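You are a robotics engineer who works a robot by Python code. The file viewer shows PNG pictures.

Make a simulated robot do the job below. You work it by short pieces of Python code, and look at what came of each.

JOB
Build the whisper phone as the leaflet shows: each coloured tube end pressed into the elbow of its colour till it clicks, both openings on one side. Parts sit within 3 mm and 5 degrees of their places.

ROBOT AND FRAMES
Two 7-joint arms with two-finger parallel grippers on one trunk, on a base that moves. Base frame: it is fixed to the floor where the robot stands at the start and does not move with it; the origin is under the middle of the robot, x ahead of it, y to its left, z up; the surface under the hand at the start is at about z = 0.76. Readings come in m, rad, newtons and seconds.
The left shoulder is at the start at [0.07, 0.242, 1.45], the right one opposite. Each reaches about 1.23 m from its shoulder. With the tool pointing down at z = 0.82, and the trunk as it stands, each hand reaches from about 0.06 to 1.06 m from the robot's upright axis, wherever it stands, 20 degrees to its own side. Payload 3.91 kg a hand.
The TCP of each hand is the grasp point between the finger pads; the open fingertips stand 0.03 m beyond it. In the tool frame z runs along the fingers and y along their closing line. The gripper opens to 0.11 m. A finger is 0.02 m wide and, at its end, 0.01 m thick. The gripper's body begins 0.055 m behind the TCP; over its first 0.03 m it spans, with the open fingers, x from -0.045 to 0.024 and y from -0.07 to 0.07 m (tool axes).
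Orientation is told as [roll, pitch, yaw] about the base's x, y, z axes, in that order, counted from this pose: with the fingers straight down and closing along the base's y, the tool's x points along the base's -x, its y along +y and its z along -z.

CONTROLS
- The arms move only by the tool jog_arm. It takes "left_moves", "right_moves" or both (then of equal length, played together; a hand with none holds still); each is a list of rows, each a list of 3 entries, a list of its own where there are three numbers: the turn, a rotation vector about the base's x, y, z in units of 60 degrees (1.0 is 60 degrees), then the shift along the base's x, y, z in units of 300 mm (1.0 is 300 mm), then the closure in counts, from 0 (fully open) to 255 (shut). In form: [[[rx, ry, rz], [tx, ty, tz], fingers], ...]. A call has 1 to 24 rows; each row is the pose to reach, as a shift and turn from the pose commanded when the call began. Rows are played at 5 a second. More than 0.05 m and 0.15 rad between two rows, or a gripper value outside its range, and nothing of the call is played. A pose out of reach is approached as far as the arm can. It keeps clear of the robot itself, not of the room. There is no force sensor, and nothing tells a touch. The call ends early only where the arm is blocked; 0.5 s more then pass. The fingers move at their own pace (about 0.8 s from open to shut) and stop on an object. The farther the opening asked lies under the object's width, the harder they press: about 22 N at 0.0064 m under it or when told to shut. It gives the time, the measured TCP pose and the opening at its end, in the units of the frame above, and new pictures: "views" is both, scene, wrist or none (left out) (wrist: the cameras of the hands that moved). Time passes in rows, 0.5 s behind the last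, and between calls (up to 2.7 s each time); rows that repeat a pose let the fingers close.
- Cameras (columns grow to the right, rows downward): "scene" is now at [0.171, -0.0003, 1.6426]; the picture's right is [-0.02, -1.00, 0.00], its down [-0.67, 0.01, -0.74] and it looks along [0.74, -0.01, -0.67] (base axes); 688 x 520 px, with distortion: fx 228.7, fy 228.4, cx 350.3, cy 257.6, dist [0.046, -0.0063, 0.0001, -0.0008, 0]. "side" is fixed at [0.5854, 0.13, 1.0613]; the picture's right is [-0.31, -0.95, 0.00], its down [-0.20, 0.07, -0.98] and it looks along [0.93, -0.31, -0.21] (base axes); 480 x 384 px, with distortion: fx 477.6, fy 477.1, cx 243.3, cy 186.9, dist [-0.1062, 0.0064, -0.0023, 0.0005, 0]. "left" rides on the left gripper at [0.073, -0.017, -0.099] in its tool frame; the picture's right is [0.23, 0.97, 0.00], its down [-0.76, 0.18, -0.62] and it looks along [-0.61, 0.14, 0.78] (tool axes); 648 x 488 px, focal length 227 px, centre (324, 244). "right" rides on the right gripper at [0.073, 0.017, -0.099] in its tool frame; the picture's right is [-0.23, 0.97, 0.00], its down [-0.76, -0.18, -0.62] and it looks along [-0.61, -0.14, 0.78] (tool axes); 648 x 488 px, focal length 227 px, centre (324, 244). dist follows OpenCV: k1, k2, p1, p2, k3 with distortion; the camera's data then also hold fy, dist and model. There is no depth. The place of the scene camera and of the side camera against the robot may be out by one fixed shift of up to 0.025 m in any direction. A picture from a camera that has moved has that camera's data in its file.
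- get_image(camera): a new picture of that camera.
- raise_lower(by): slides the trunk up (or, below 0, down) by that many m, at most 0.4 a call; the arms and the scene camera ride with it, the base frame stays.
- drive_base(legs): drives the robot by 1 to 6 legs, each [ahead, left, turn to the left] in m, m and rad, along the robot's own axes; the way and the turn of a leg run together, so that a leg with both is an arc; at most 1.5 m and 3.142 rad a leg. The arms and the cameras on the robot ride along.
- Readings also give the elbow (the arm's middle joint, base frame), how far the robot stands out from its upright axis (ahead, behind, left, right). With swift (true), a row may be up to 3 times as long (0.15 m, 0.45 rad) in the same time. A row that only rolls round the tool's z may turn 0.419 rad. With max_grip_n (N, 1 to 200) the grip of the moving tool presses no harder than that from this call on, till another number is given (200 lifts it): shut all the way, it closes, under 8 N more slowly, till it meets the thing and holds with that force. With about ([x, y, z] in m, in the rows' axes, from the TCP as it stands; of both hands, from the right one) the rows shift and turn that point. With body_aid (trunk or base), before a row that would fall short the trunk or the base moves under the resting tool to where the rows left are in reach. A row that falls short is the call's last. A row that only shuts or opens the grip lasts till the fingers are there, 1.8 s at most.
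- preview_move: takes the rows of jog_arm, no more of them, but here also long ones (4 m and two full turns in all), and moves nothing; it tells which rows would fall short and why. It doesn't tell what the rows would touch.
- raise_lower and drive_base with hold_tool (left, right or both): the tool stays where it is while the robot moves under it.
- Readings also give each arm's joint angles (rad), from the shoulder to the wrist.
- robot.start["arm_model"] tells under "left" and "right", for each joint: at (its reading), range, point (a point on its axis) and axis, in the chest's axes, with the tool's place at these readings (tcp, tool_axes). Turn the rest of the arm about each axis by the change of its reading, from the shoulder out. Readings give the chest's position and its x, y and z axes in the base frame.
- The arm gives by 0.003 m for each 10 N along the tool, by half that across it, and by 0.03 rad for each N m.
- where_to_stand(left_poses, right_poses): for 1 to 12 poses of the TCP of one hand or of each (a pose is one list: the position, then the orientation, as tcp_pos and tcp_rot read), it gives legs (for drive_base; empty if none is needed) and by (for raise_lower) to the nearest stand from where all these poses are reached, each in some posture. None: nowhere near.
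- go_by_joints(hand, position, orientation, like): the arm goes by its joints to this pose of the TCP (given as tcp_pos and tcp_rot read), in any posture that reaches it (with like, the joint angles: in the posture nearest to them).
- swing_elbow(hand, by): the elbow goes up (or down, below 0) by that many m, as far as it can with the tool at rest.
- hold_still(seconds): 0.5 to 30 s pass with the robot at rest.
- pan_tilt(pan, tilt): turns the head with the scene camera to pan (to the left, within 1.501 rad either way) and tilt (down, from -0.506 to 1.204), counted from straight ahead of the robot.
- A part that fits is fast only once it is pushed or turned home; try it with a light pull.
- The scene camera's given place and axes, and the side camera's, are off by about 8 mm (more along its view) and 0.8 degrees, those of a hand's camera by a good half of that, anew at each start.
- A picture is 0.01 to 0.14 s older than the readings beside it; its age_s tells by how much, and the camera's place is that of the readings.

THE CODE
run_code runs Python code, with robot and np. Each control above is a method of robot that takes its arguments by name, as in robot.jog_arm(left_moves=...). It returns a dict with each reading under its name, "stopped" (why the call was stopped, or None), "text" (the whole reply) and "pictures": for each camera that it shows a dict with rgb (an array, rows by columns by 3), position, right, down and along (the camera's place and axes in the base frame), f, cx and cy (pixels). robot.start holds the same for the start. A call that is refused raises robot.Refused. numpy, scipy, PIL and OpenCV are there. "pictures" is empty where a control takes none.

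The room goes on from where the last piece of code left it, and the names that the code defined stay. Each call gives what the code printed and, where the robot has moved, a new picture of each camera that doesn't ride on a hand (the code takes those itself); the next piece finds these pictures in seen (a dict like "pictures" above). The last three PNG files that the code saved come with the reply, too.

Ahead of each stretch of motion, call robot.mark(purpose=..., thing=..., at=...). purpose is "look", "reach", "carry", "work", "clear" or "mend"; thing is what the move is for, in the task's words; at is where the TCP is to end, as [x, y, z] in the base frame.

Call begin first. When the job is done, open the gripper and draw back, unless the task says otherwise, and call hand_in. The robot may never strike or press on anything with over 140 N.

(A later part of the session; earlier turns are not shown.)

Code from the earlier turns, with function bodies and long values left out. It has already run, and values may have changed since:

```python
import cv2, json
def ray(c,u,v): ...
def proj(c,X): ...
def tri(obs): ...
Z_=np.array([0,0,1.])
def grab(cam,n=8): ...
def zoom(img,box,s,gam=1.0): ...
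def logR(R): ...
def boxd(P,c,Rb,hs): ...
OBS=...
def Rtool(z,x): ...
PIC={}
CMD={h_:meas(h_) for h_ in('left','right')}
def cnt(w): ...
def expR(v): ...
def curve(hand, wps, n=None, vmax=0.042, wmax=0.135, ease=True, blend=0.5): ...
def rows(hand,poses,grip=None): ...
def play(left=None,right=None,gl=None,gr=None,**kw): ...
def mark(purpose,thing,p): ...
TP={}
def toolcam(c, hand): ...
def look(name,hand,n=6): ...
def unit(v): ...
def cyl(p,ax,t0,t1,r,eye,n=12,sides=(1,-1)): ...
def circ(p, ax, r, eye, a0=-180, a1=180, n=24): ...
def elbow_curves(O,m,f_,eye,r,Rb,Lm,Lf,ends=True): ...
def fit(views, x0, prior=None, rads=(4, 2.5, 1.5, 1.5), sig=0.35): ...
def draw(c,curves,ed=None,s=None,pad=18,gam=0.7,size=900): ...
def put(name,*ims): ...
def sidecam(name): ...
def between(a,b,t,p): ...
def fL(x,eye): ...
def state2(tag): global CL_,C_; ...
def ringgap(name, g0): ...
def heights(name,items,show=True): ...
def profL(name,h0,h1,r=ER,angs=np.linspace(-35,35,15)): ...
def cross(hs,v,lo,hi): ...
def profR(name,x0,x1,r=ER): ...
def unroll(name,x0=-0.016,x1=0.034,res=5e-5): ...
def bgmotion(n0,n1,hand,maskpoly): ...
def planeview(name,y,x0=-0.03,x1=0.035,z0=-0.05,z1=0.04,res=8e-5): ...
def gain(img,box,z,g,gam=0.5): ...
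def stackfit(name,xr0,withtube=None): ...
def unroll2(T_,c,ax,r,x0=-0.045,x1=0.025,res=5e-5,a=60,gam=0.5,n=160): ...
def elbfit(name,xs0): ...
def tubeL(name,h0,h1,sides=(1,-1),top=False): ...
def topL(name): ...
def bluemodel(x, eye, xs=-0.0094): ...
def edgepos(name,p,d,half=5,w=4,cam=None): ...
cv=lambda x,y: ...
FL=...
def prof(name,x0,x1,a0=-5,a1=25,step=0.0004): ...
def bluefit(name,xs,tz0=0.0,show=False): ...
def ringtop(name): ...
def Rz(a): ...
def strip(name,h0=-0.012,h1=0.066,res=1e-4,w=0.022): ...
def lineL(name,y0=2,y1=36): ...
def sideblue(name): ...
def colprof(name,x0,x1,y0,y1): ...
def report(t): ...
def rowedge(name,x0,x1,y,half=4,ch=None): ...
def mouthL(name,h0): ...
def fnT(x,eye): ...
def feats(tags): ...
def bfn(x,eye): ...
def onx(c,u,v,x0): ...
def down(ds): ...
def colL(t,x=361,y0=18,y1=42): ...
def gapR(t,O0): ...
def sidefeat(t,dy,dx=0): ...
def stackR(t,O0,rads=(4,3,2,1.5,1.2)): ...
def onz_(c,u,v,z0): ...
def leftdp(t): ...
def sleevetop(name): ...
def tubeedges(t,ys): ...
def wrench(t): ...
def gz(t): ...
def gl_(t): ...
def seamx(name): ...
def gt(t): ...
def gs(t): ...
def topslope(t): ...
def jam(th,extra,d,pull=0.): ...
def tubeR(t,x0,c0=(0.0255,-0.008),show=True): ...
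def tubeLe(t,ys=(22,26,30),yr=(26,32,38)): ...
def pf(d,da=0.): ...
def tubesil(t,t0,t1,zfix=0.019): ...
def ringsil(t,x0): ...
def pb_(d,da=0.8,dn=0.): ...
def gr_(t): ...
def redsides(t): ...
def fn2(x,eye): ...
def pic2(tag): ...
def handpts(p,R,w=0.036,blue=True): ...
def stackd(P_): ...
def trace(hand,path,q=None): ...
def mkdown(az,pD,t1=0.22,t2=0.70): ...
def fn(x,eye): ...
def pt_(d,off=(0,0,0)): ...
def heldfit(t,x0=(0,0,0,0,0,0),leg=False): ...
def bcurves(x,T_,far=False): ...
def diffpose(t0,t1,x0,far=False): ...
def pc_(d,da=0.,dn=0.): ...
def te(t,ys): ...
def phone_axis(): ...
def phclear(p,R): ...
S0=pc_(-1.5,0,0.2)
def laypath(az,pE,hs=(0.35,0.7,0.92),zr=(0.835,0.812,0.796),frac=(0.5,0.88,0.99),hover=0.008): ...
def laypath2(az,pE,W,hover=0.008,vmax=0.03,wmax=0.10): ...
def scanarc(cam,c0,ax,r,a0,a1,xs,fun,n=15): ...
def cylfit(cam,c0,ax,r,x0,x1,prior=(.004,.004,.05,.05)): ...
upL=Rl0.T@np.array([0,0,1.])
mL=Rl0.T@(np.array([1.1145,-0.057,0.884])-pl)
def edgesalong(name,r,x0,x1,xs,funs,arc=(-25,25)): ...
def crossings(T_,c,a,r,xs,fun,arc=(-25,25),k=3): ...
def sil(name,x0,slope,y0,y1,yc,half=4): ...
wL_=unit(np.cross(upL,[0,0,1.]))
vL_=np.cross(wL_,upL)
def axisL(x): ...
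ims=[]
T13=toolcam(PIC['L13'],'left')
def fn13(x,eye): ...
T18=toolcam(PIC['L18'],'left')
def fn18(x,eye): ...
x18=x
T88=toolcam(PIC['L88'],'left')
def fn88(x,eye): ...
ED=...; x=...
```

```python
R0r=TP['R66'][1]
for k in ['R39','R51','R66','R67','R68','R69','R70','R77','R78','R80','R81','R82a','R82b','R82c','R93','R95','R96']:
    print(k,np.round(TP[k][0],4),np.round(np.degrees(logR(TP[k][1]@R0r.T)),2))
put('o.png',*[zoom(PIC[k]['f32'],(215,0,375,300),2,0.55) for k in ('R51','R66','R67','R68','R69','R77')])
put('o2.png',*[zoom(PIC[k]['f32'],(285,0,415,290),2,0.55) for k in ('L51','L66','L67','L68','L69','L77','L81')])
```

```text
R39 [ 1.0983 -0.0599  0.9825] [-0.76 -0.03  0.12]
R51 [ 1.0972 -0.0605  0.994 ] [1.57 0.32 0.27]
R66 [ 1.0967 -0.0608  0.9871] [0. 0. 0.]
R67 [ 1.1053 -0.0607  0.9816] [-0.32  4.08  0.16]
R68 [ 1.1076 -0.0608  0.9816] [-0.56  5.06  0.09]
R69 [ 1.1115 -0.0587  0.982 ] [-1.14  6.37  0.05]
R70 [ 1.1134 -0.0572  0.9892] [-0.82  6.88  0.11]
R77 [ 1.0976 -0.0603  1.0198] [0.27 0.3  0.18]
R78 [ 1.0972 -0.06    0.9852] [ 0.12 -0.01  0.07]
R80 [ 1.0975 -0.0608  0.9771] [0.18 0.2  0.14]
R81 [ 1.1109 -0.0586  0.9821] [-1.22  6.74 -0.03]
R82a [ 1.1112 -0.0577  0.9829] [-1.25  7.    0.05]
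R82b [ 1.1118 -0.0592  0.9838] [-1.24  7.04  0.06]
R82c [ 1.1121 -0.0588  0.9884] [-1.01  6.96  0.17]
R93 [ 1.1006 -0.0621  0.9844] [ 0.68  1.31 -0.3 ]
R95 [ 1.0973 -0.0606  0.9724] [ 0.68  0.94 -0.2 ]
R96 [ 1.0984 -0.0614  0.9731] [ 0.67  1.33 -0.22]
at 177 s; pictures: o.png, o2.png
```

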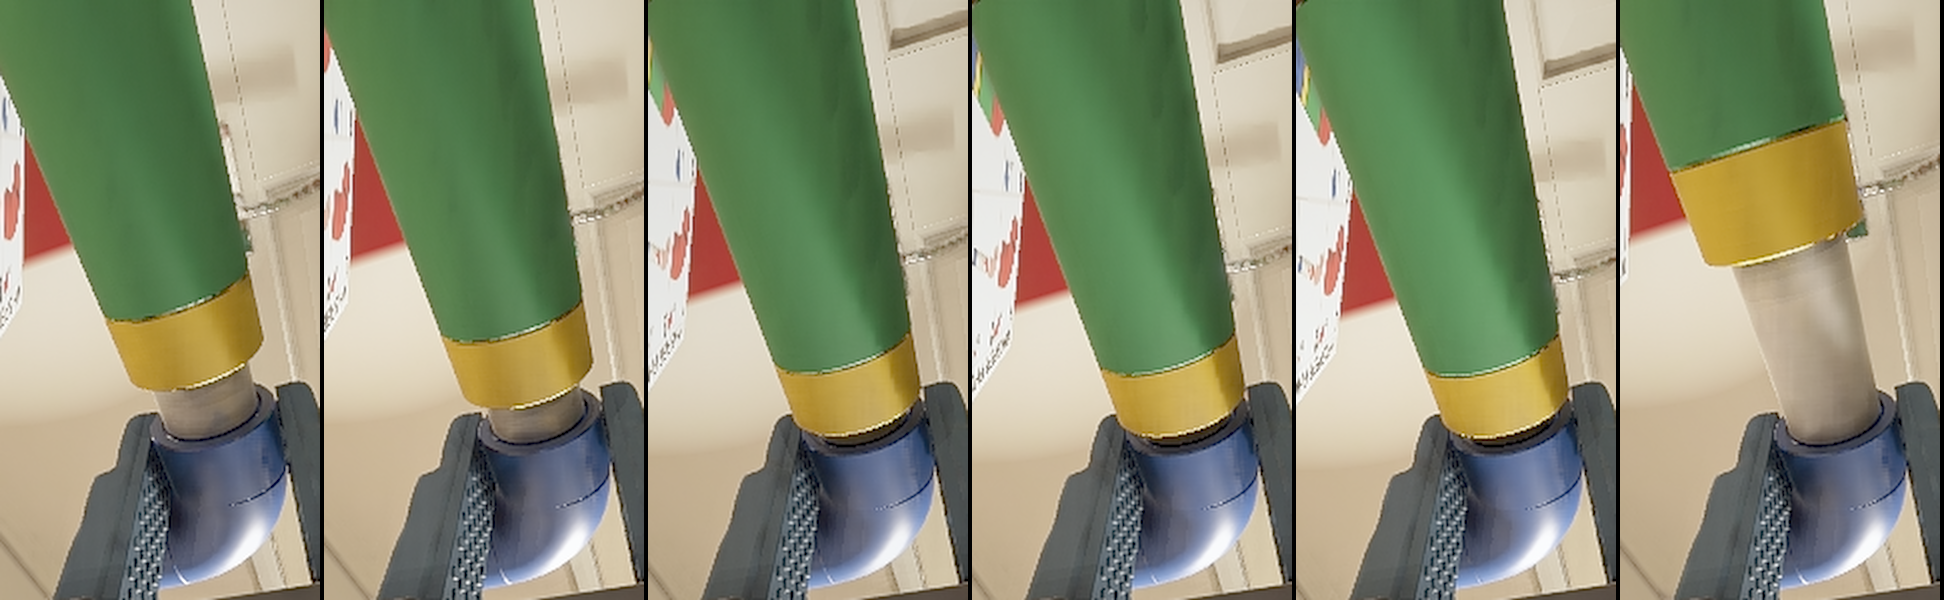

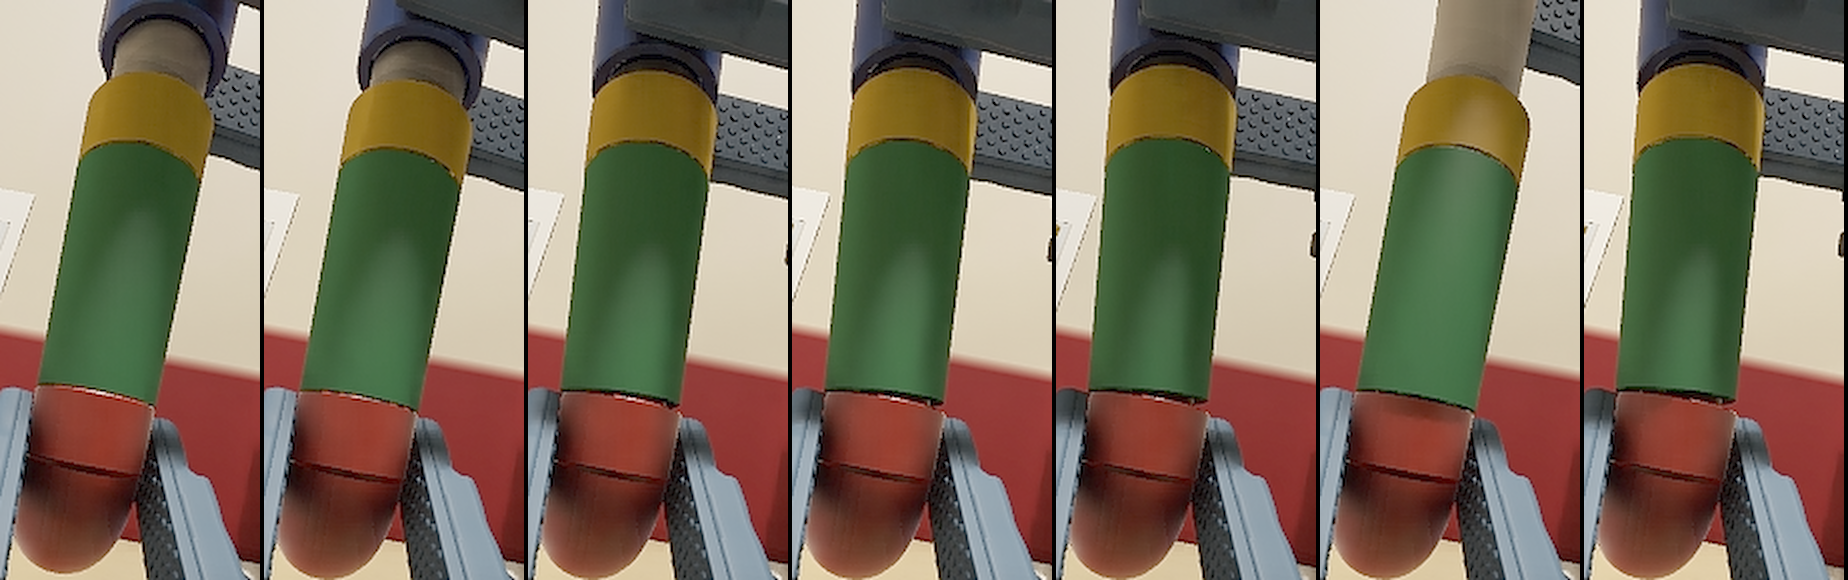

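```python
CL_=look('L96','left');C_=look('R96','right')
print(CL_['position'],TP['L96'],TP['R96'])
```

```text
[1.08727166 0.20106615 0.8545628 ] (array([1.08911567, 0.07514287, 0.84390091]), array([[-0.09799985, -0.98516942,  0.14084476],
       [ 0.52744976, -0.17143085, -0.8321107 ],
       [ 0.84391515, -0.00725819,  0.53642757]])) (array([ 1.09840477, -0.06141041,  0.97313462]), array([[-0.01581988, -0.17575957,  0.984306  ],
       [ 0.02263971,  0.98411385,  0.17608913],
       [-0.99961851,  0.02507011, -0.01158942]]))
at 177 s; pictures: none, as the robot has not moved
```

```python
pR,RR=TP['R96'];tax=-(RR@unit(np.array([1,-0.008,-0.012])));tM=pR+RR@np.array([0.0111,0.0,0.0182]);tB=tM-0.100*tax
print('tube mouth',tM,'bottom',tB,'axis',tax)
SD=sidecam('D96');print(SD['position'],proj(SD,[tM,tB]),proj(CL_,[tM,tB]))
# rough points
obs={'short mouth':((5,143+0),(487/5+200,648/5+150)),}
for nm,(us,vs),(ul,vl) in [('short mouth',(15/5-0.5,705/5+200),(487/5+199.6,648/5+149.6)),('sleeve bot',(92/5-.4,660/5+200),(505/5+199.6,588/5+149.6)),('ring',(172/5-.4,335/5+200),(570/5+199.6,262/5+149.6))]:
    print(nm,tri([(SD,us,vs),(CL_,ul,vl)]))
im=zoom(SD['f32'],(0,200,140,384),5,0.7).copy()
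for uv in proj(SD,[tB,tB+0.02*tax,tB+0.05*tax,[1.114,-0.027,0.76],[1.017,-0.027,0.76],[1.2,-0.027,0.76],[1.4,-0.027,0.76]]): cv2.circle(im,tuple(int(v) for v in ((uv-[0,200]+.5)*5)),3,(0,255,255),-1)
put('o.png',im)
```

```text
tube mouth [ 1.11614354 -0.05795428  0.96182793] bottom [ 1.11352127 -0.05668904  0.86187032] axis [ 0.02622275 -0.01265241  0.99957605]
[ 0.59965883 -0.00156329  1.0613    ] [[ 32.95807251 184.93130335]
 [ 41.43743529 276.38142017]] [[327.26463727 122.13579503]
 [312.95803131 213.07516277]]
short mouth (array([ 1.11226943, -0.00857542,  0.79683073]), [array([-0. ,  0.1]), array([-0. , -0.1])])
sleeve bot (array([ 1.11250039, -0.02555571,  0.80431238]), [array([-0.1, -0.7]), array([0.2, 0.7])])
ring (array([ 1.11434139, -0.05024501,  0.87361573]), [array([-0., -0.]), array([0., 0.])])
at 177 s; pictures: o.png
```

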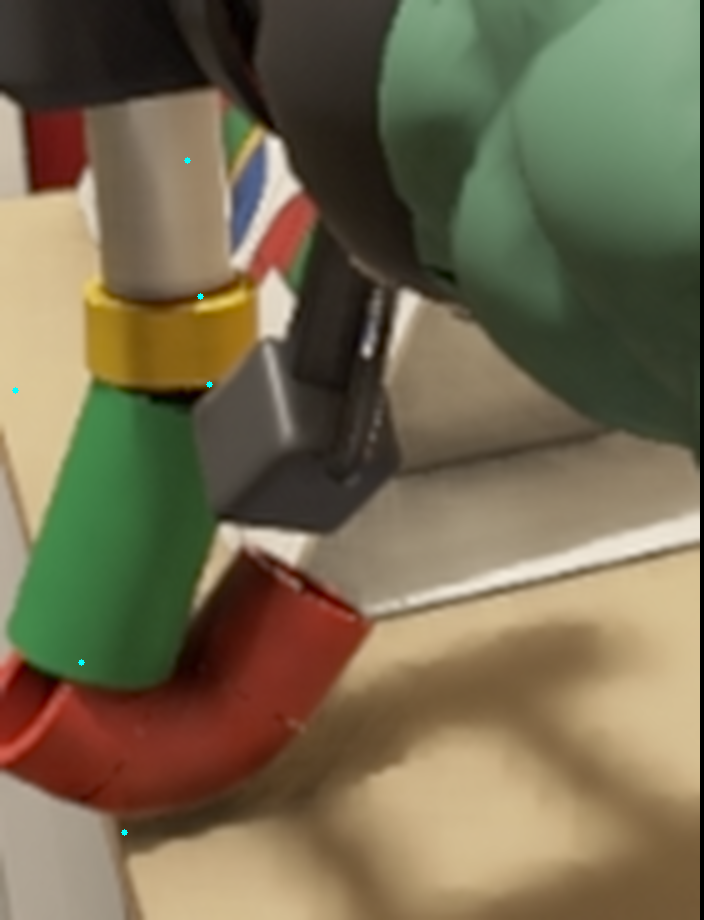

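```python
def shiftcam(c,dx,dy):
    d=dict(c);d['position']=c['position']+dx*c['right']+dy*c['down'];return d
SD=sidecam('D96')
# side camera shift from the tube and the blue elbow's top
fR_=RR@np.array([0,-1.,0]);Ob=tM+0.042*tax
def fnS(x,eye):
    o=x[0]*SD['right']+x[1]*SD['down']
    return [c_+o for c_ in cyl(tM,-tax,0.047,0.072,0.0135,eye,8)+[elbow_curves(Ob,-tax,fR_,eye,0.018,0.022,0.042,0.048)[0][3:]]+[max(cyl(Ob,fR_,0.024,0.044,0.018,eye,6),key=lambda c_:c_[:,2].mean())]]
x,ED=fit([(SD,fnS,None)],[-0.008,0],prior=[.02,.02],rads=(6,4,2,1.5));i1=draw(SD,fnS(x,SD['position']),ED[0],s=5)
SDc=shiftcam(SD,-x[0],-x[1])
# red
el=np.radians(33);az=np.radians(98)
h_=np.array([np.cos(az),np.sin(az),0]);m0=h_*np.cos(el)+Z_*np.sin(el);f0=-h_*np.sin(el)+Z_*np.cos(el)
O0=np.array([1.112,-0.016,0.797])-0.042*m0
def redm(x):
    Q=expR(x[3:6]);return O0+x[:3],Q@m0,Q@f0
def fnRs(x,eye):
    O,m,f_=redm(x);S=elbow_curves(O,m,f_,eye,0.018,0.022,0.042,0.048)
    return [S[0],min(S[1:3],key=lambda c_:c_[:,2].mean()),min(S[3:5],key=lambda c_:c_[:,2].mean()),max(S[3:5],key=lambda c_:c_[:,2].mean())[3:]]+circ(O+0.048*f_,f_,0.018,eye,-60,60,10)+circ(O+0.042*m,m,0.018,eye,-70,30,8)
def fnRl(x,eye):
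    O,m,f_=redm(x);cs=circ(O+0.042*m,m,0.018,eye,-180,180,36)[0];ci=circ(O+0.042*m,m,0.0143,eye,-180,180,36)[0]
    zc=(O+0.042*m)[2]
    return [cs[cs[:,2]<zc+0.006][np.argsort(cs[cs[:,2]<zc+0.006][:,0])],ci[ci[:,2]<zc+0.002][np.argsort(ci[ci[:,2]<zc+0.002][:,0])]]
def fnRl(x,eye):
    O,m,f_=redm(x);d=np.cross(m,f_);t=np.radians(np.linspace(-110,110,20))[:,None]
    return [O+0.042*m+r_*(-f_*np.cos(t)+d*np.sin(t)) for r_ in(0.018,0.0143)]
x,ED=fit([(SDc,fnRs,None),(CL_,fnRl,None)],np.zeros(6),prior=[.01,.01,.01,.15,.15,.15],rads=(6,4,2.5,1.5,1.5));xr=x
i2=draw(SDc,fnRs(x,SDc['position']),ED[0],s=6);i3=draw(CL_,fnRl(x,CL_['position']),ED[1],s=8)
Or,mr,fr=redm(x);print('red O',Or,'m',mr,'f',fr,'d',np.cross(mr,fr))
put('o.png',i1,i2,i3)
```

```text
fit n 37 rms px 0.26 x(mm) [-6.73 -4.39] sd [0.1  0.12]
fit n 99 rms px 0.38 x(mm) [ -2.83   3.55  -8.38 220.22 230.15  67.36] sd [ 0.34  0.18  0.21  5.38 13.24 10.97]
red O [ 1.11407473 -0.04733532  0.76574209] m [-0.02034134  0.68437259  0.72884868] f [ 0.29157748 -0.69324829  0.65908222] d [ 0.95633091  0.22592248 -0.18544604]
at 177 s; pictures: o.png
```

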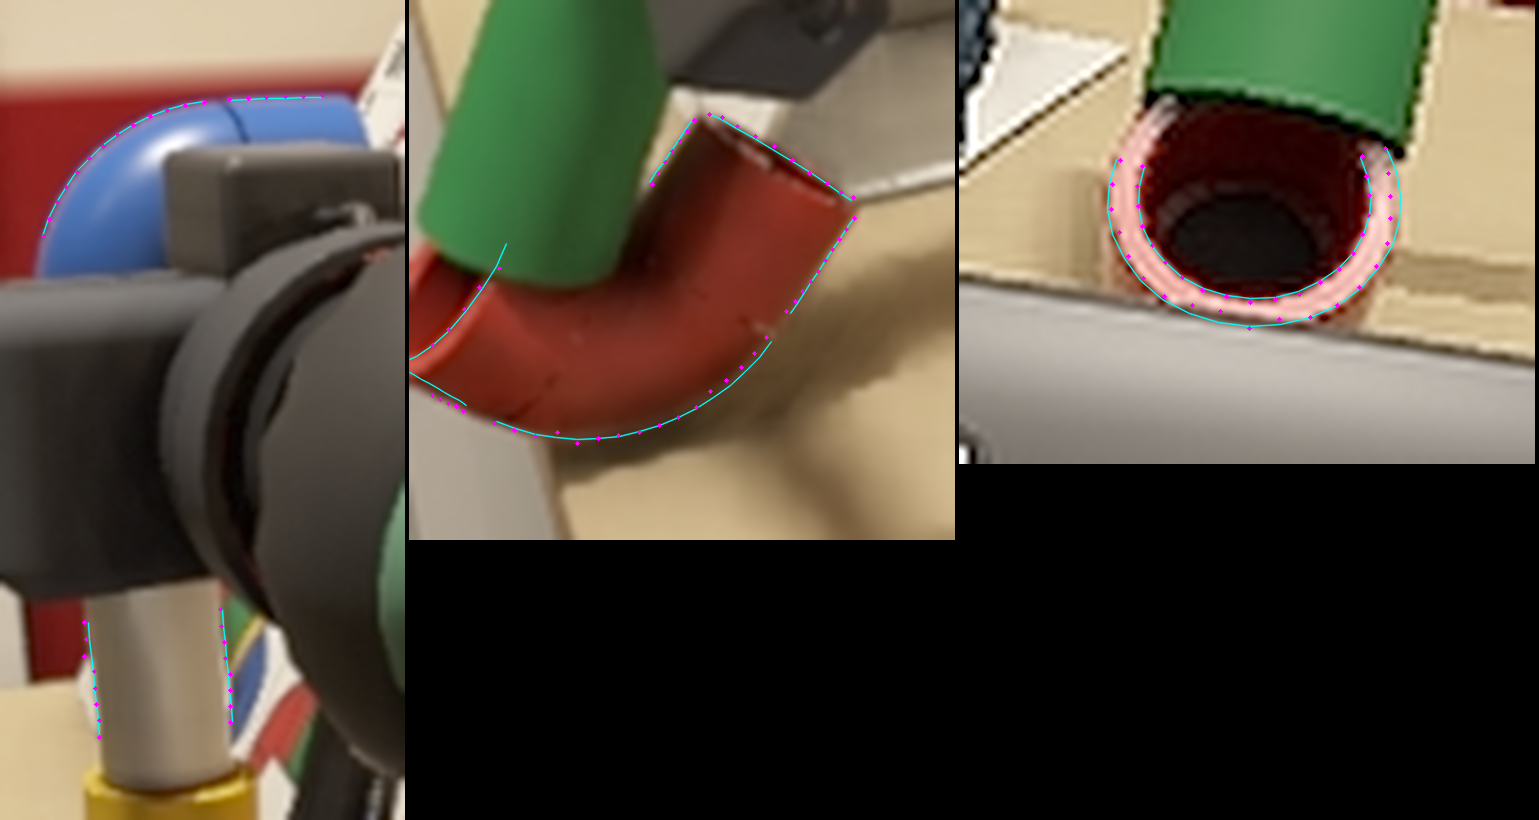

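```python
put('o.png',*[zoom(PIC[k]['f32'],(305,0,425,210),3,0.55) for k in ('L59','L60','L61','L62','L63')])
put('o2.png',*[zoom(PIC[k]['f32'],(0,100,95,330),4,0.7) for k in ('D59','D60','D61','D62')])
for k in ['L58','L59','L60','L61','L62','L63','L64']:
    print(k,np.round(lineL(k),3),np.round([edgepos(k,*FL[n_]) for n_ in('ring L','sleeve L','sleeve R','red mouth','ring top')],2))
```

```text
L58 [ 0.562 -0.037] [ 0.03 -0.18 -0.68  0.02  0.36]
L59 [ 0.276 -0.022] [ 0.15  0.03 -0.15  0.49 -1.15]
L60 [-0.647 -0.017] [-0.34 -0.17 -0.44  0.19 -0.63]
L61 [-1.38  -0.015] [-1.45 -0.93 -1.47  2.22  2.3 ]
L62 [-0.768 -0.021] [-1.28 -0.74 -1.39  1.69 -0.51]
L63 [-0.768 -0.021] [-1.28 -0.74 -1.6   1.69 -0.51]
L64 [-0.37  -0.025] [-1.3  -0.85 -1.62  2.37 -1.77]
at 177 s; pictures: o.png, o2.png
```

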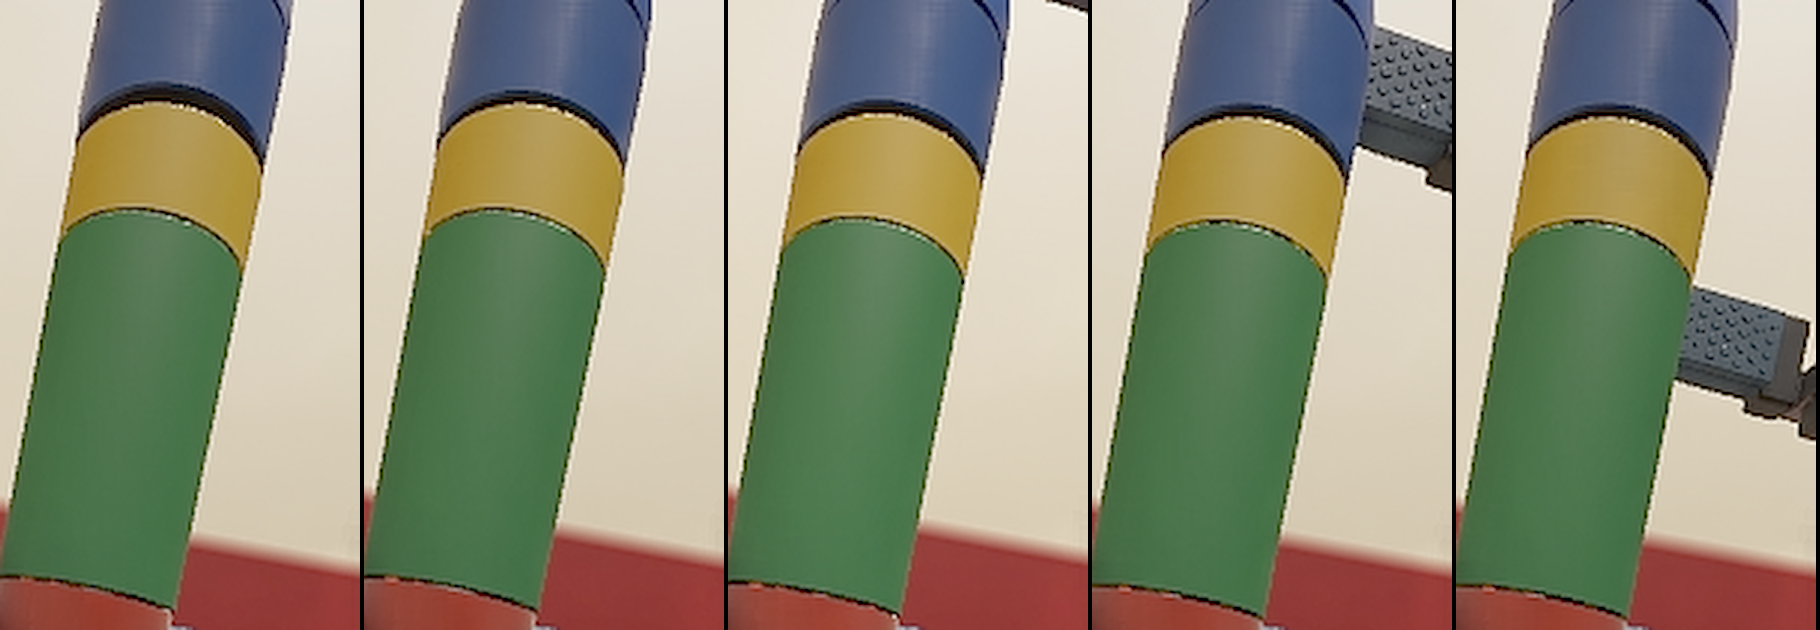

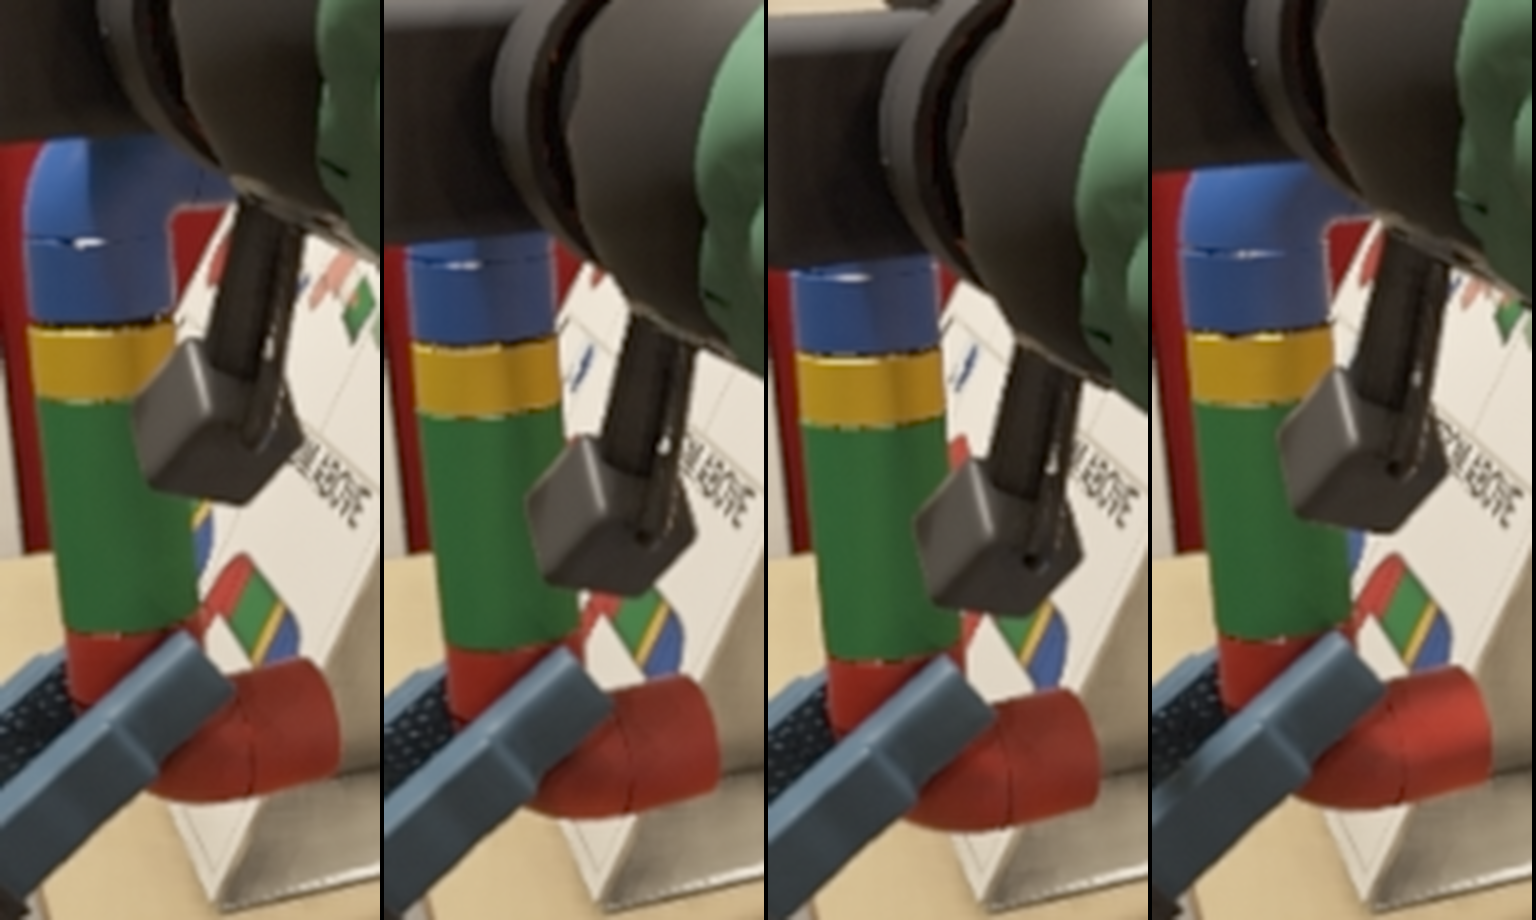

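```python
put('o.png',*[zoom(PIC[k]['f32'],(332,0,396,50),6,0.55) for k in ('L71','L72','L73','L88','L91')])
for k in ['L71','L72','L73','L74','L83','L84','L88','L91','L92']:
    im=PIC[k]['f32'][...,0]
    v=[]
    for y in (28,30,32,34,36):
        row=im[y,332:350];th=(row[:3].mean()+row[-3:].mean())/2;j=np.argmax(row<th)
        v.append(332+j-1+(row[j-1]-th)/(row[j-1]-row[j]+1e-9))
    print(k,np.round(v,2))
```

```text
L71 [331.51 331.5  331.5  331.5  331.5 ]
L72 [331.53 331.95 331.77 331.31 331.32]
L73 [339.49 338.91 338.54 337.87 337.91]
L74 [335.5  334.24 333.4  332.74 332.58]
L83 [339.67 339.64 339.05 338.66 338.64]
L84 [340.26 339.64 339.08 338.68 338.66]
L88 [340.68 340.17 339.72 339.67 339.24]
L91 [340.53 340.38 339.73 339.69 339.21]
L92 [339.38 339.7  338.83 338.57 338.71]
at 177 s; pictures: o.png
```

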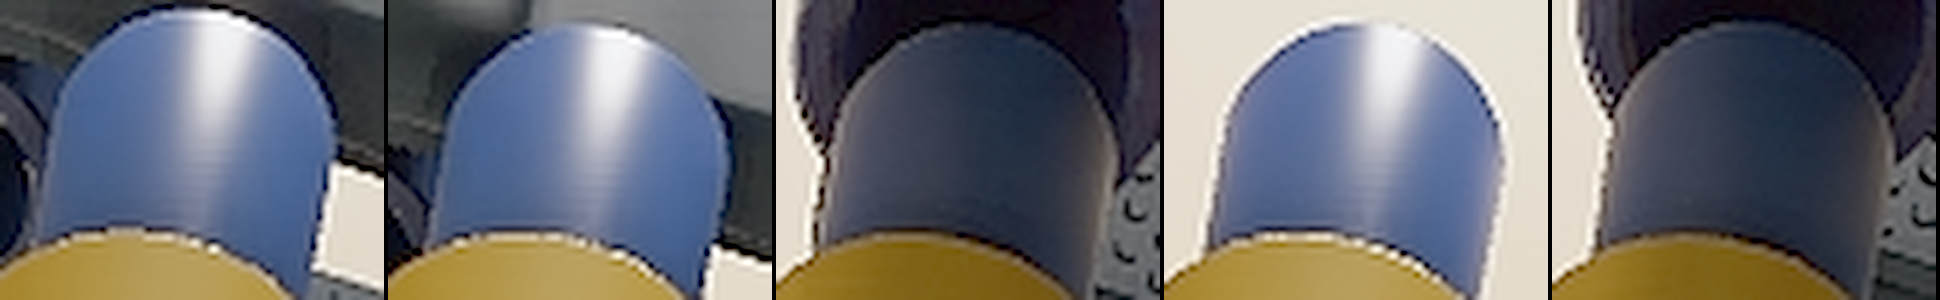

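```python
def silline(name,xa,ya,xb,yb,step=2,half=7):
    im=PIC[name]['f32'];ys=np.arange(ya,yb+1,step);xs_=[]
    for y in ys:
        x0=xa+(xb-xa)*(y-ya)/(yb-ya);xs_.append(x0+edgepos(name,(x0,y),(1,0),half,0))
    s=np.polyfit(ys,xs_,1)
    for it in range(2):
        xs_=np.array([np.polyval(s,y)+edgepos(name,(np.polyval(s,y),y),(1,0),2.5,0) for y in ys]);r_=xs_-np.polyval(s,ys);ok=np.abs(r_)<max(0.4,2*np.median(np.abs(r_)));s=np.polyfit(ys[ok],xs_[ok],1)
    return s
def leanof(name,s,ya,yb):
    T_=toolcam(PIC[name],'left');n_=np.cross(ray(T_,np.polyval(s,ya),ya),ray(T_,np.polyval(s,yb),yb));d=np.cross(n_,vL_);d=d*np.sign(d@upL)
    return np.degrees(np.arctan2(d@wL_,d@upL))
print('tag blue sleeveL sleeveR hand')
for k,dx in [('59',0),('60',0),('62',0),('64',0),('65',0),('67',-12),('68',-15),('69',-19),('75',0),('76',0),('79',0),('80',0),('81',-19),('82a',-19),('82b',-19),('95',0),('94',0)]:
    nm='L'+k;sb=silline(nm,336.5+dx,4,332+dx,28,1);sl=silline(nm,319+dx*0.55,100,303.5+dx*0.05,185);sr=silline(nm,381+dx*0.55,112,365+dx*0.05,196)
    print(k,*['%6.2f'%v for v in(leanof(nm,sb,4,28),leanof(nm,sl,100,185),leanof(nm,sr,112,196),np.degrees(logR(TP['R'+k][1]@R0r.T))[1])],' x %.1f %.1f'%(np.polyval(sb,20),np.polyval(sl,100)))
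```

```text
tag blue sleeveL sleeveR hand
59  -0.43  -0.10  -0.26  -0.22  x 334.0 319.9
60  -0.33  -0.05  -0.12  -0.83  x 333.0 319.8
62  -0.81   0.29   0.34  -0.18  x 332.8 319.0
64  -1.34   0.24   0.10  -0.01  x 333.2 318.9
65  -0.61   0.24   0.10  -0.01  x 333.2 318.9
67   3.85   3.58   3.52   4.08  x 317.9 311.3
68   4.50   4.55   4.43   5.06  x 315.1 309.7
69   5.94   5.65   5.48   6.37  x 312.0 307.8
75  -0.70   0.26  -0.08  -0.27  x 333.3 318.7
76  -0.17   0.26  -0.09   0.06  x 331.5 318.6
79  -0.84   0.17   0.03  -0.25  x 332.8 319.4
80   0.14   0.15  -0.05   0.20  x 331.3 318.9
81   6.18   5.56   5.44   6.74  x 311.7 307.7
82a   6.45   5.82   5.70   7.00  x 310.8 307.2
82b   6.04   5.86   5.88   7.04  x 310.4 306.9
95  -1.33   0.29   0.23   0.94  x 331.6 317.8
94   0.61   0.69   0.40   1.31  x 328.4 316.8
at 177 s; pictures: none, as the robot has not moved
```

```python
sb0=np.array([1.1125,-0.032,0.802]);sa0=unit(np.array([0.03,-0.33,0.94]))
def slm(x): return sb0+x[:3],unit(sa0+x[3]*np.array([1,0,0])+x[4]*np.array([0,0.94,0.33]))
def fnSs(x,eye):
    b,a=slm(x);S=cyl(b,a,0.004,0.052,0.018,eye,12);L_=max(S,key=lambda c_:c_[:,1].mean());R_=min(S,key=lambda c_:c_[:,1].mean())
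    return [L_,R_[:6]]+circ(b,a,0.0178,eye,-70,70,14)
def fnSl(x,eye):
    b,a=slm(x);return cyl(b,a,0.004,0.054,0.018,eye,14)+circ(b,a,0.0178,eye,-70,70,14)
x,ED=fit([(SDc,fnSs,None),(CL_,fnSl,None)],np.zeros(5),prior=[.01,.01,.01,.1,.1],rads=(5,3,2,1.5))
sb,sa=slm(x);print('sleeve bottom',sb,'axis',sa,np.degrees(np.arccos(sa[2])),'top',sb+0.062*sa,'tube bottom',tB)
i1=draw(SDc,fnSs(x,SDc['position']),ED[0],s=7);i2=draw(CL_,fnSl(x,CL_['position']),ED[1],s=7)
SC=sidecam('S96')
# scene camera: shift from the blue elbow, then overlay of the red fit
def fnC(x,eye):
    o=x[0]*SC['right']+x[1]*SC['down'];S=elbow_curves(Ob,-tax,fR_,eye,0.018,0.022,0.042,0.048)
    return [c_+o for c_ in [S[3],S[4],S[6]]+cyl(sb,sa,0.005,0.05,0.018,eye,8)]
x,ED=fit([(SC,fnC,None)],[0,0],prior=[.02,.02],rads=(4,3,2,1.5));SCc=shiftcam(SC,-x[0],-x[1])
cvs=elbow_curves(Or,mr,fr,SCc['position'],0.018,0.022,0.042,0.048)+circ(Or+0.042*mr,mr,0.018,SCc['position'])+cyl(sb,sa,0,0.062,0.018,SCc['position'])+[np.array([[a_,-0.027,0.76] for a_ in np.linspace(1.05,1.2,6)])]
i3=draw(SCc,cvs,s=12,pad=8)
put('o.png',i1,i2,i3)
```

```text
fit n 68 rms px 0.23 x(mm) [  1.28   1.33  -2.33 -17.67 -93.45] sd [0.14 0.22 0.12 4.29 6.93]
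sleeve bottom [ 1.11378104 -0.03066926  0.79966744] axis [ 0.0123799  -0.4172889   0.90868956] 24.67511854855852 top [ 1.11454859 -0.05654117  0.8560062 ] tube bottom [ 1.11352127 -0.05668904  0.86187032]
fit n 49 rms px 0.45 x(mm) [11.03 -3.32] sd [0.35 0.39]
at 177 s; pictures: o.png
```

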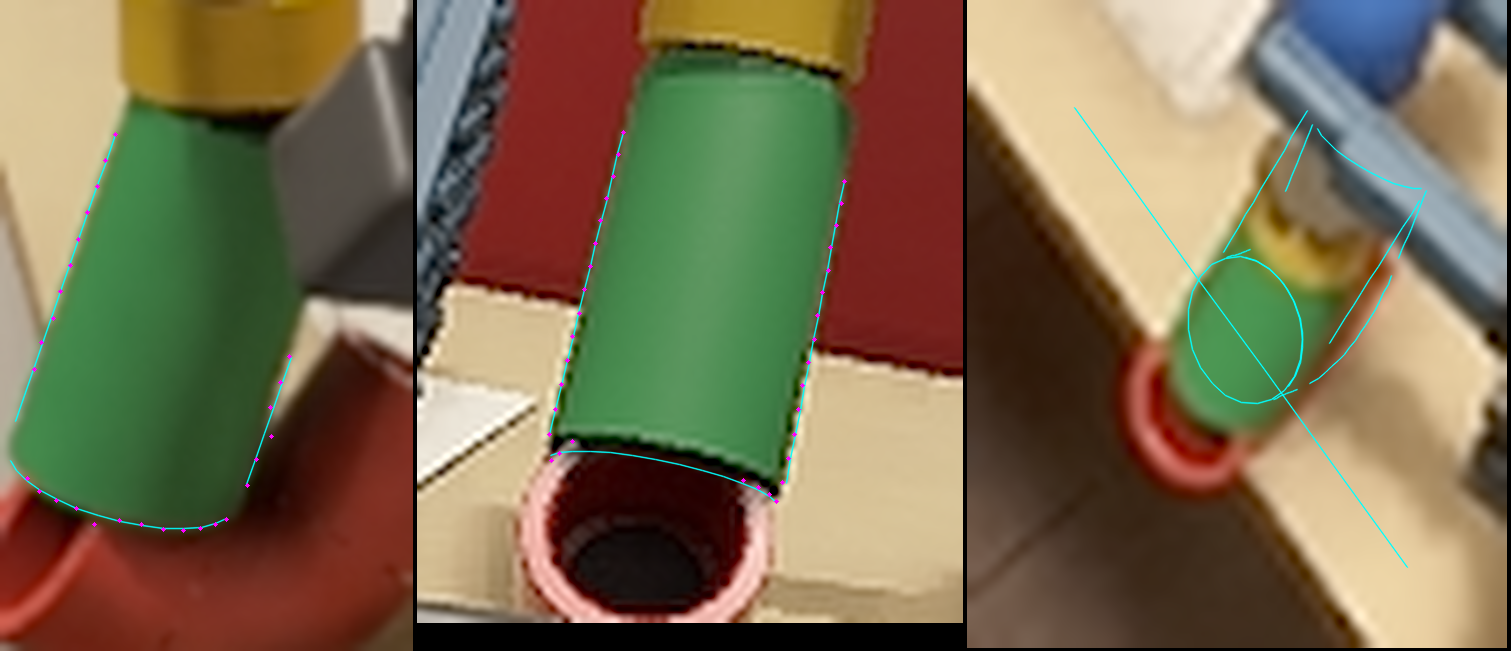

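```python
def fnC(x,eye):
    o=x[0]*SC['right']+x[1]*SC['down']
    return [c_+o for c_ in cyl(sb,sa,0.005,0.05,0.018,eye,8)+circ(sb,sa,0.018,eye,-70,70,10)+circ(Or+0.042*mr,mr,0.018,eye,-180,180,30)]
u0=proj(SC,[Or+0.042*mr])[0];print(u0, 345+(960-704)/9-.5,330+548/9-.5)
dd=np.linalg.norm(Or-SC['position'])*0+((Or-SC['position'])@SC['along'])
x0=[(345+(960-704)/9-.5-u0[0])*dd/228.7,(330+548/9-.5-u0[1])*dd/228.4];print(x0)
SCc=shiftcam(SC,-x0[0],-x0[1])
def fnRc(x,eye):
    O,m,f_=redm(x);o=x[6]*SC['right']+x[7]*SC['down'];d=np.cross(m,f_);t=np.radians(np.linspace(-100,100,14))[:,None]
    S=elbow_curves(O,m,f_,eye,0.018,0.022,0.042,0.048);leg_=min(S[3:5],key=lambda c_:c_[:,0].mean())
    return [c_+o for c_ in [O+0.042*m+0.018*(-f_*np.cos(t)+d*np.sin(t)),leg_,max(cyl(sb,sa,0.008,0.05,0.018,eye,8),key=lambda c_:c_[:,0].mean())]+circ(sb,sa,0.018,eye,-60,60,10)]
def fnRs2(x,eye): return [c_+x[8]*Z_ for c_ in fnRs(x,eye)]
x,ED=fit([(SDc,fnRs2,None),(CL_,fnRl,None),(SCc,fnRc,None)],np.r_[xr,0,0,0],prior=[.01,.01,.01,.15,.15,.15,.005,.005,.002],rads=(2.5,2,1.5,1.5))
Or,mr,fr=redm(x);dr_=np.cross(mr,fr);print('red O',Or,'m',mr,'f',fr,'d',dr_)
Ss=elbow_curves(Or,mr,fr,SCc['position'],0.018,0.022,0.042,0.048);o=x[6]*SC['right']+x[7]*SC['down']
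i3=draw(SCc,fnRc(x,SCc['position'])+[c_+o for c_ in Ss]+[np.array([[a_,-0.027,0.76] for a_ in np.linspace(1.05,1.2,6)])+o],ED[2],s=14,pad=8)
put('o.png',i3,draw(SDc,fnRs2(x,SDc['position']),ED[0],s=6),draw(CL_,fnRl(x,CL_['position']),ED[1],s=8))
```

```text
[374.38654957 384.95167081] 372.94444444444446 390.3888888888889
[np.float64(-0.005163106033130106), np.float64(0.019492203733107918)]
fit n 144 rms px 0.36 x(mm) [ -3.9    2.8   -6.3  173.83 198.77   6.05   1.26  -1.39  -1.46] sd [ 0.3   0.26  0.39  9.12 13.24  9.69  0.33  0.4   0.35]
red O [ 1.1130067  -0.0480829   0.76782673] m [0.00216039 0.72206698 0.69181978] f [ 0.23348271 -0.67306424  0.70176232] d [ 0.97235855  0.16001188 -0.17004424]
at 177 s; pictures: o.png
```

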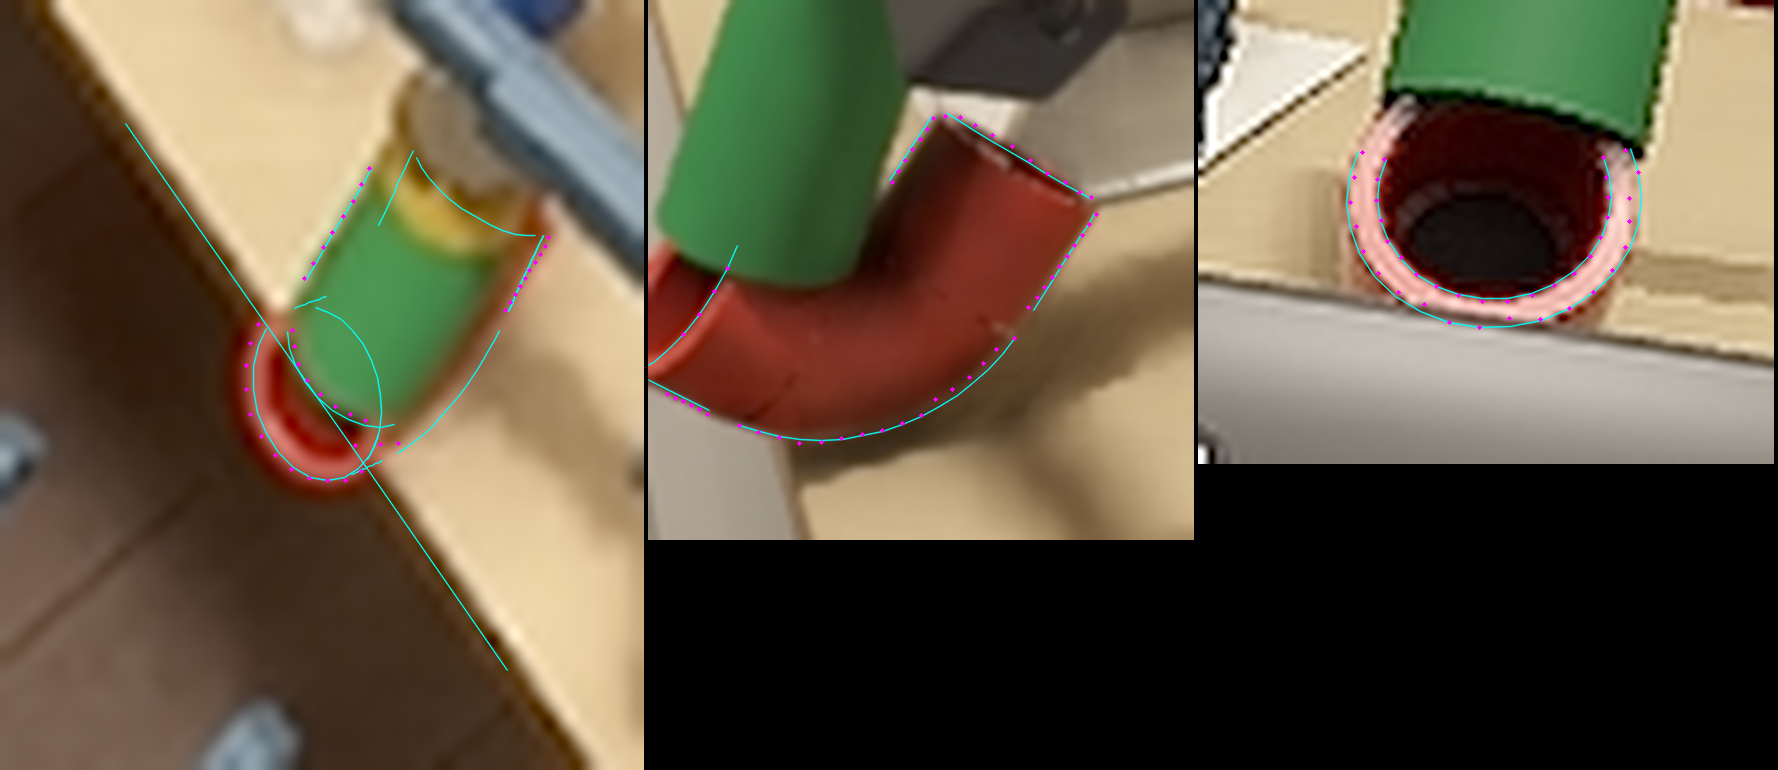

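```python
def fingerpts(p,R,w):
    P=[]
    for s in(1,-1):
        for z in np.linspace(-0.055,0.03,35):
            th=0.010 if z>0.018 else (0.014 if z>0.003 else 0.021)
            for x_ in(-0.01,0.01):
                for y in(w/2,w/2+th): P.append([x_,s*y,z])
    P=np.array(P);return p+P@R.T
TAB=(np.array([1.01,-0.273,0.745]),np.eye(3),np.array([0.62,0.245,0.015]))
def cyld(P,b,a,L,r):
    t=(P-b)@a;rad=np.linalg.norm(P-b-t[:,None]*a,axis=1)-r;ax=np.maximum(-t,t-L);return np.where((rad>0)&(ax>0),np.hypot(rad,ax),np.maximum(rad,ax)).min()
def Lred(O,m,f_,tw=0,phi=13,mm=0.0225,tip=0.010,back=0):
    f2=expR(m*np.radians(tw))@f_;z=f2*np.cos(np.radians(phi))-m*np.sin(np.radians(phi));R=Rtool(z,m)
    return O+mm*m+(tip-0.03-back)*z,R
for tw in(0,-5,5):
  for phi in(13,8):
    for mm in(0.0225,0.025):
        p_,R_=Lred(Or,mr,fr,tw,phi,mm)
        print(tw,phi,mm,np.round(p_,4),np.round(R_[:,1],2),'table open/shut',[round(boxd(fingerpts(p_,R_,w),*TAB).min()*1e3,1) for w in(0.05,0.036)],'sleeve',round(cyld(fingerpts(p_,R_,0.0355),sb+[0,0,0.001],sa,0.062,0.018)*1e3,1),'body',round(boxd(handpts(p_,R_,0.05,False)[96:],*OBS['table']).min()*1e3))
```

```text
0 13 0.0225 [ 1.1085 -0.0155  0.7728] [-0.97 -0.16  0.17] table open/shut [np.float64(5.4), np.float64(5.9)] sleeve -1.5 body 64
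0 13 0.025 [ 1.1085 -0.0137  0.7746] [-0.97 -0.16  0.17] table open/shut [np.float64(7.9), np.float64(8.3)] sleeve -2.3 body 66
0 8 0.0225 [ 1.1084 -0.0165  0.7714] [-0.97 -0.16  0.17] table open/shut [np.float64(4.8), np.float64(5.0)] sleeve -1.7 body 54
0 8 0.025 [ 1.1084 -0.0147  0.7731] [-0.97 -0.16  0.17] table open/shut [np.float64(7.2), np.float64(7.4)] sleeve -2.4 body 56
-5 13 0.0225 [ 1.1102 -0.0152  0.7726] [-0.99 -0.1   0.11] table open/shut [np.float64(6.1), np.float64(6.4)] sleeve -0.5 body 68
-5 13 0.025 [ 1.1102 -0.0134  0.7743] [-0.99 -0.1   0.11] table open/shut [np.float64(8.6), np.float64(8.9)] sleeve -1.1 body 70
-5 8 0.0225 [ 1.1101 -0.0163  0.7712] [-0.99 -0.1   0.11] table open/shut [np.float64(5.2), np.float64(5.3)] sleeve -0.4 body 58
-5 8 0.025 [ 1.1101 -0.0145  0.7729] [-0.99 -0.1   0.11] table open/shut [np.float64(7.7), np.float64(7.8)] sleeve -1.2 body 60
5 13 0.0225 [ 1.1069 -0.0158  0.7732] [-0.95 -0.22  0.23] table open/shut [np.float64(4.7), np.float64(5.3)] sleeve -2.7 body 59
5 13 0.025 [ 1.1069 -0.014   0.7749] [-0.95 -0.22  0.23] table open/shut [np.float64(7.2), np.float64(7.7)] sleeve -3.5 body 61
5 8 0.0225 [ 1.1068 -0.0168  0.7718] [-0.95 -0.22  0.23] table open/shut [np.float64(4.3), np.float64(4.6)] sleeve -2.9 body 49
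5 8 0.025 [ 1.1068 -0.015   0.7735] [-0.95 -0.22  0.23] table open/shut [np.float64(6.7), np.float64(7.1)] sleeve -3.6 body 50
at 177 s; pictures: none, as the robot has not moved
```

```python
GL=Lred(Or,mr,fr,-5,13,0.0225,0.0095);GLp=Lred(Or,mr,fr,-5,13,0.0225,0.0095,0.038)
pathL=curve('left',[between(CMD['left'],GLp,0.8,GLp[0]-0.03*GLp[1][:,2]+[0,0.004,0.018]),GLp],vmax=0.03)
trace('left',pathL)
print([round(min(boxd(fingerpts(*x,0.062),*TAB).min(),1)*1e3) for x in pathL]);print([round(min(cyld(fingerpts(*x,0.052),Or+0.02*mr,mr,0.022,0.018),cyld(fingerpts(*x,0.052),sb,sa,0.062,0.018))*1e3) for x in pathL])
pv=robot.preview_move(left_moves=rows('left',pathL+[GL],cnt(0.052)));print(pv['text'][:400])
```

```text
[(39, 123, 'ta'), (39, 115, 'ta'), (39, 107, 'ta'), (39, 94, 'ta'), (39, 79, 'ta'), (39, 68, 'ta')] [ 0.12  0.39 -1.28  1.34 -2.55 -1.17 -0.19]
[103, 83, 62, 40, 22, 11]
[70, 56, 38, 29, 24, 18]
every row is in reach
at 177 s; pictures: scene, side
```

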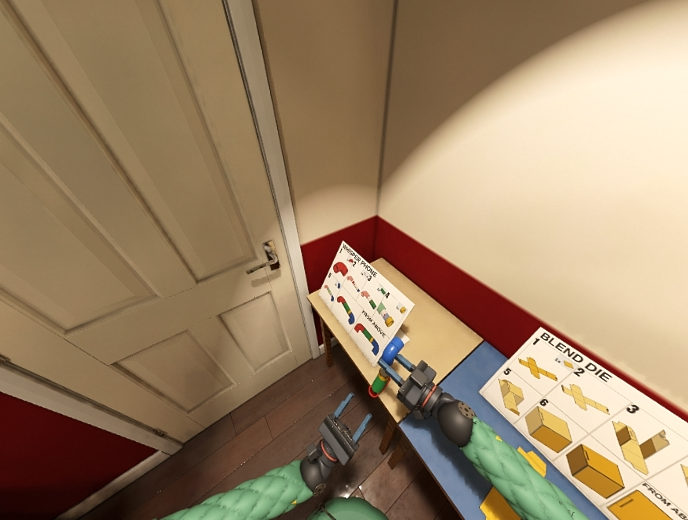

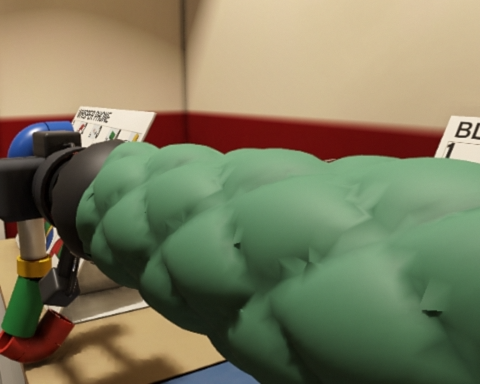

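```python
mark('mend','red elbow: take it again where it fell',GL[0])
pathL=curve('left',[between(CMD['left'],GLp,0.8,GLp[0]-0.03*GLp[1][:,2]+[0,0.004,0.018]),GLp],vmax=0.022)
S1=(S0[0]-[0,0,0.002],S0[1])
r=play(left=pathL,right=[S1]*len(pathL),gl=cnt(0.054))
def st3(tag):
    global C_,CL_
    C_=look('R'+tag,'right');CL_=look('L'+tag,'left');PIC['D'+tag]=grab('side',6)
st3('97')
put('o.png',zoom(CL_['f32'],(230,40,430,300),4,0.6),zoom(PIC['D97']['f32'],(0,200,140,384),5,0.7))
print(TP['L97'][0],TP['R97'][0])
```

```text
t 178.8 stopped: None stand [ 0.782  0.314 -0.598  1.448]
  left [1.1042 0.0157 0.7531] err [-0.4 -1.   1.3] [ 0.25 -0.05  0.22] w 0.0542 q [ 0.152  0.4   -1.328  1.351 -2.506 -1.183 -0.229] sw 42 clr 0.067 table
  right [ 1.0976 -0.0621  0.9722] err [ 0.3 -1.1  0.3] [-0.01  0.08  0.13] w 0.0351 q [-0.389  0.681 -0.433  2.196 -0.721  0.099  1.119] sw 50 clr 0.105 table
["left joints allow a turn about the tool's z of: [2.967, -3.491]", "right joints allow a turn about the tool's z of: [3.84, -4.712]"]
[1.10459848 0.01587313 0.75279625] [ 1.09764684 -0.0610508   0.97199981]
at 179 s; pictures: scene, side, o.png
```

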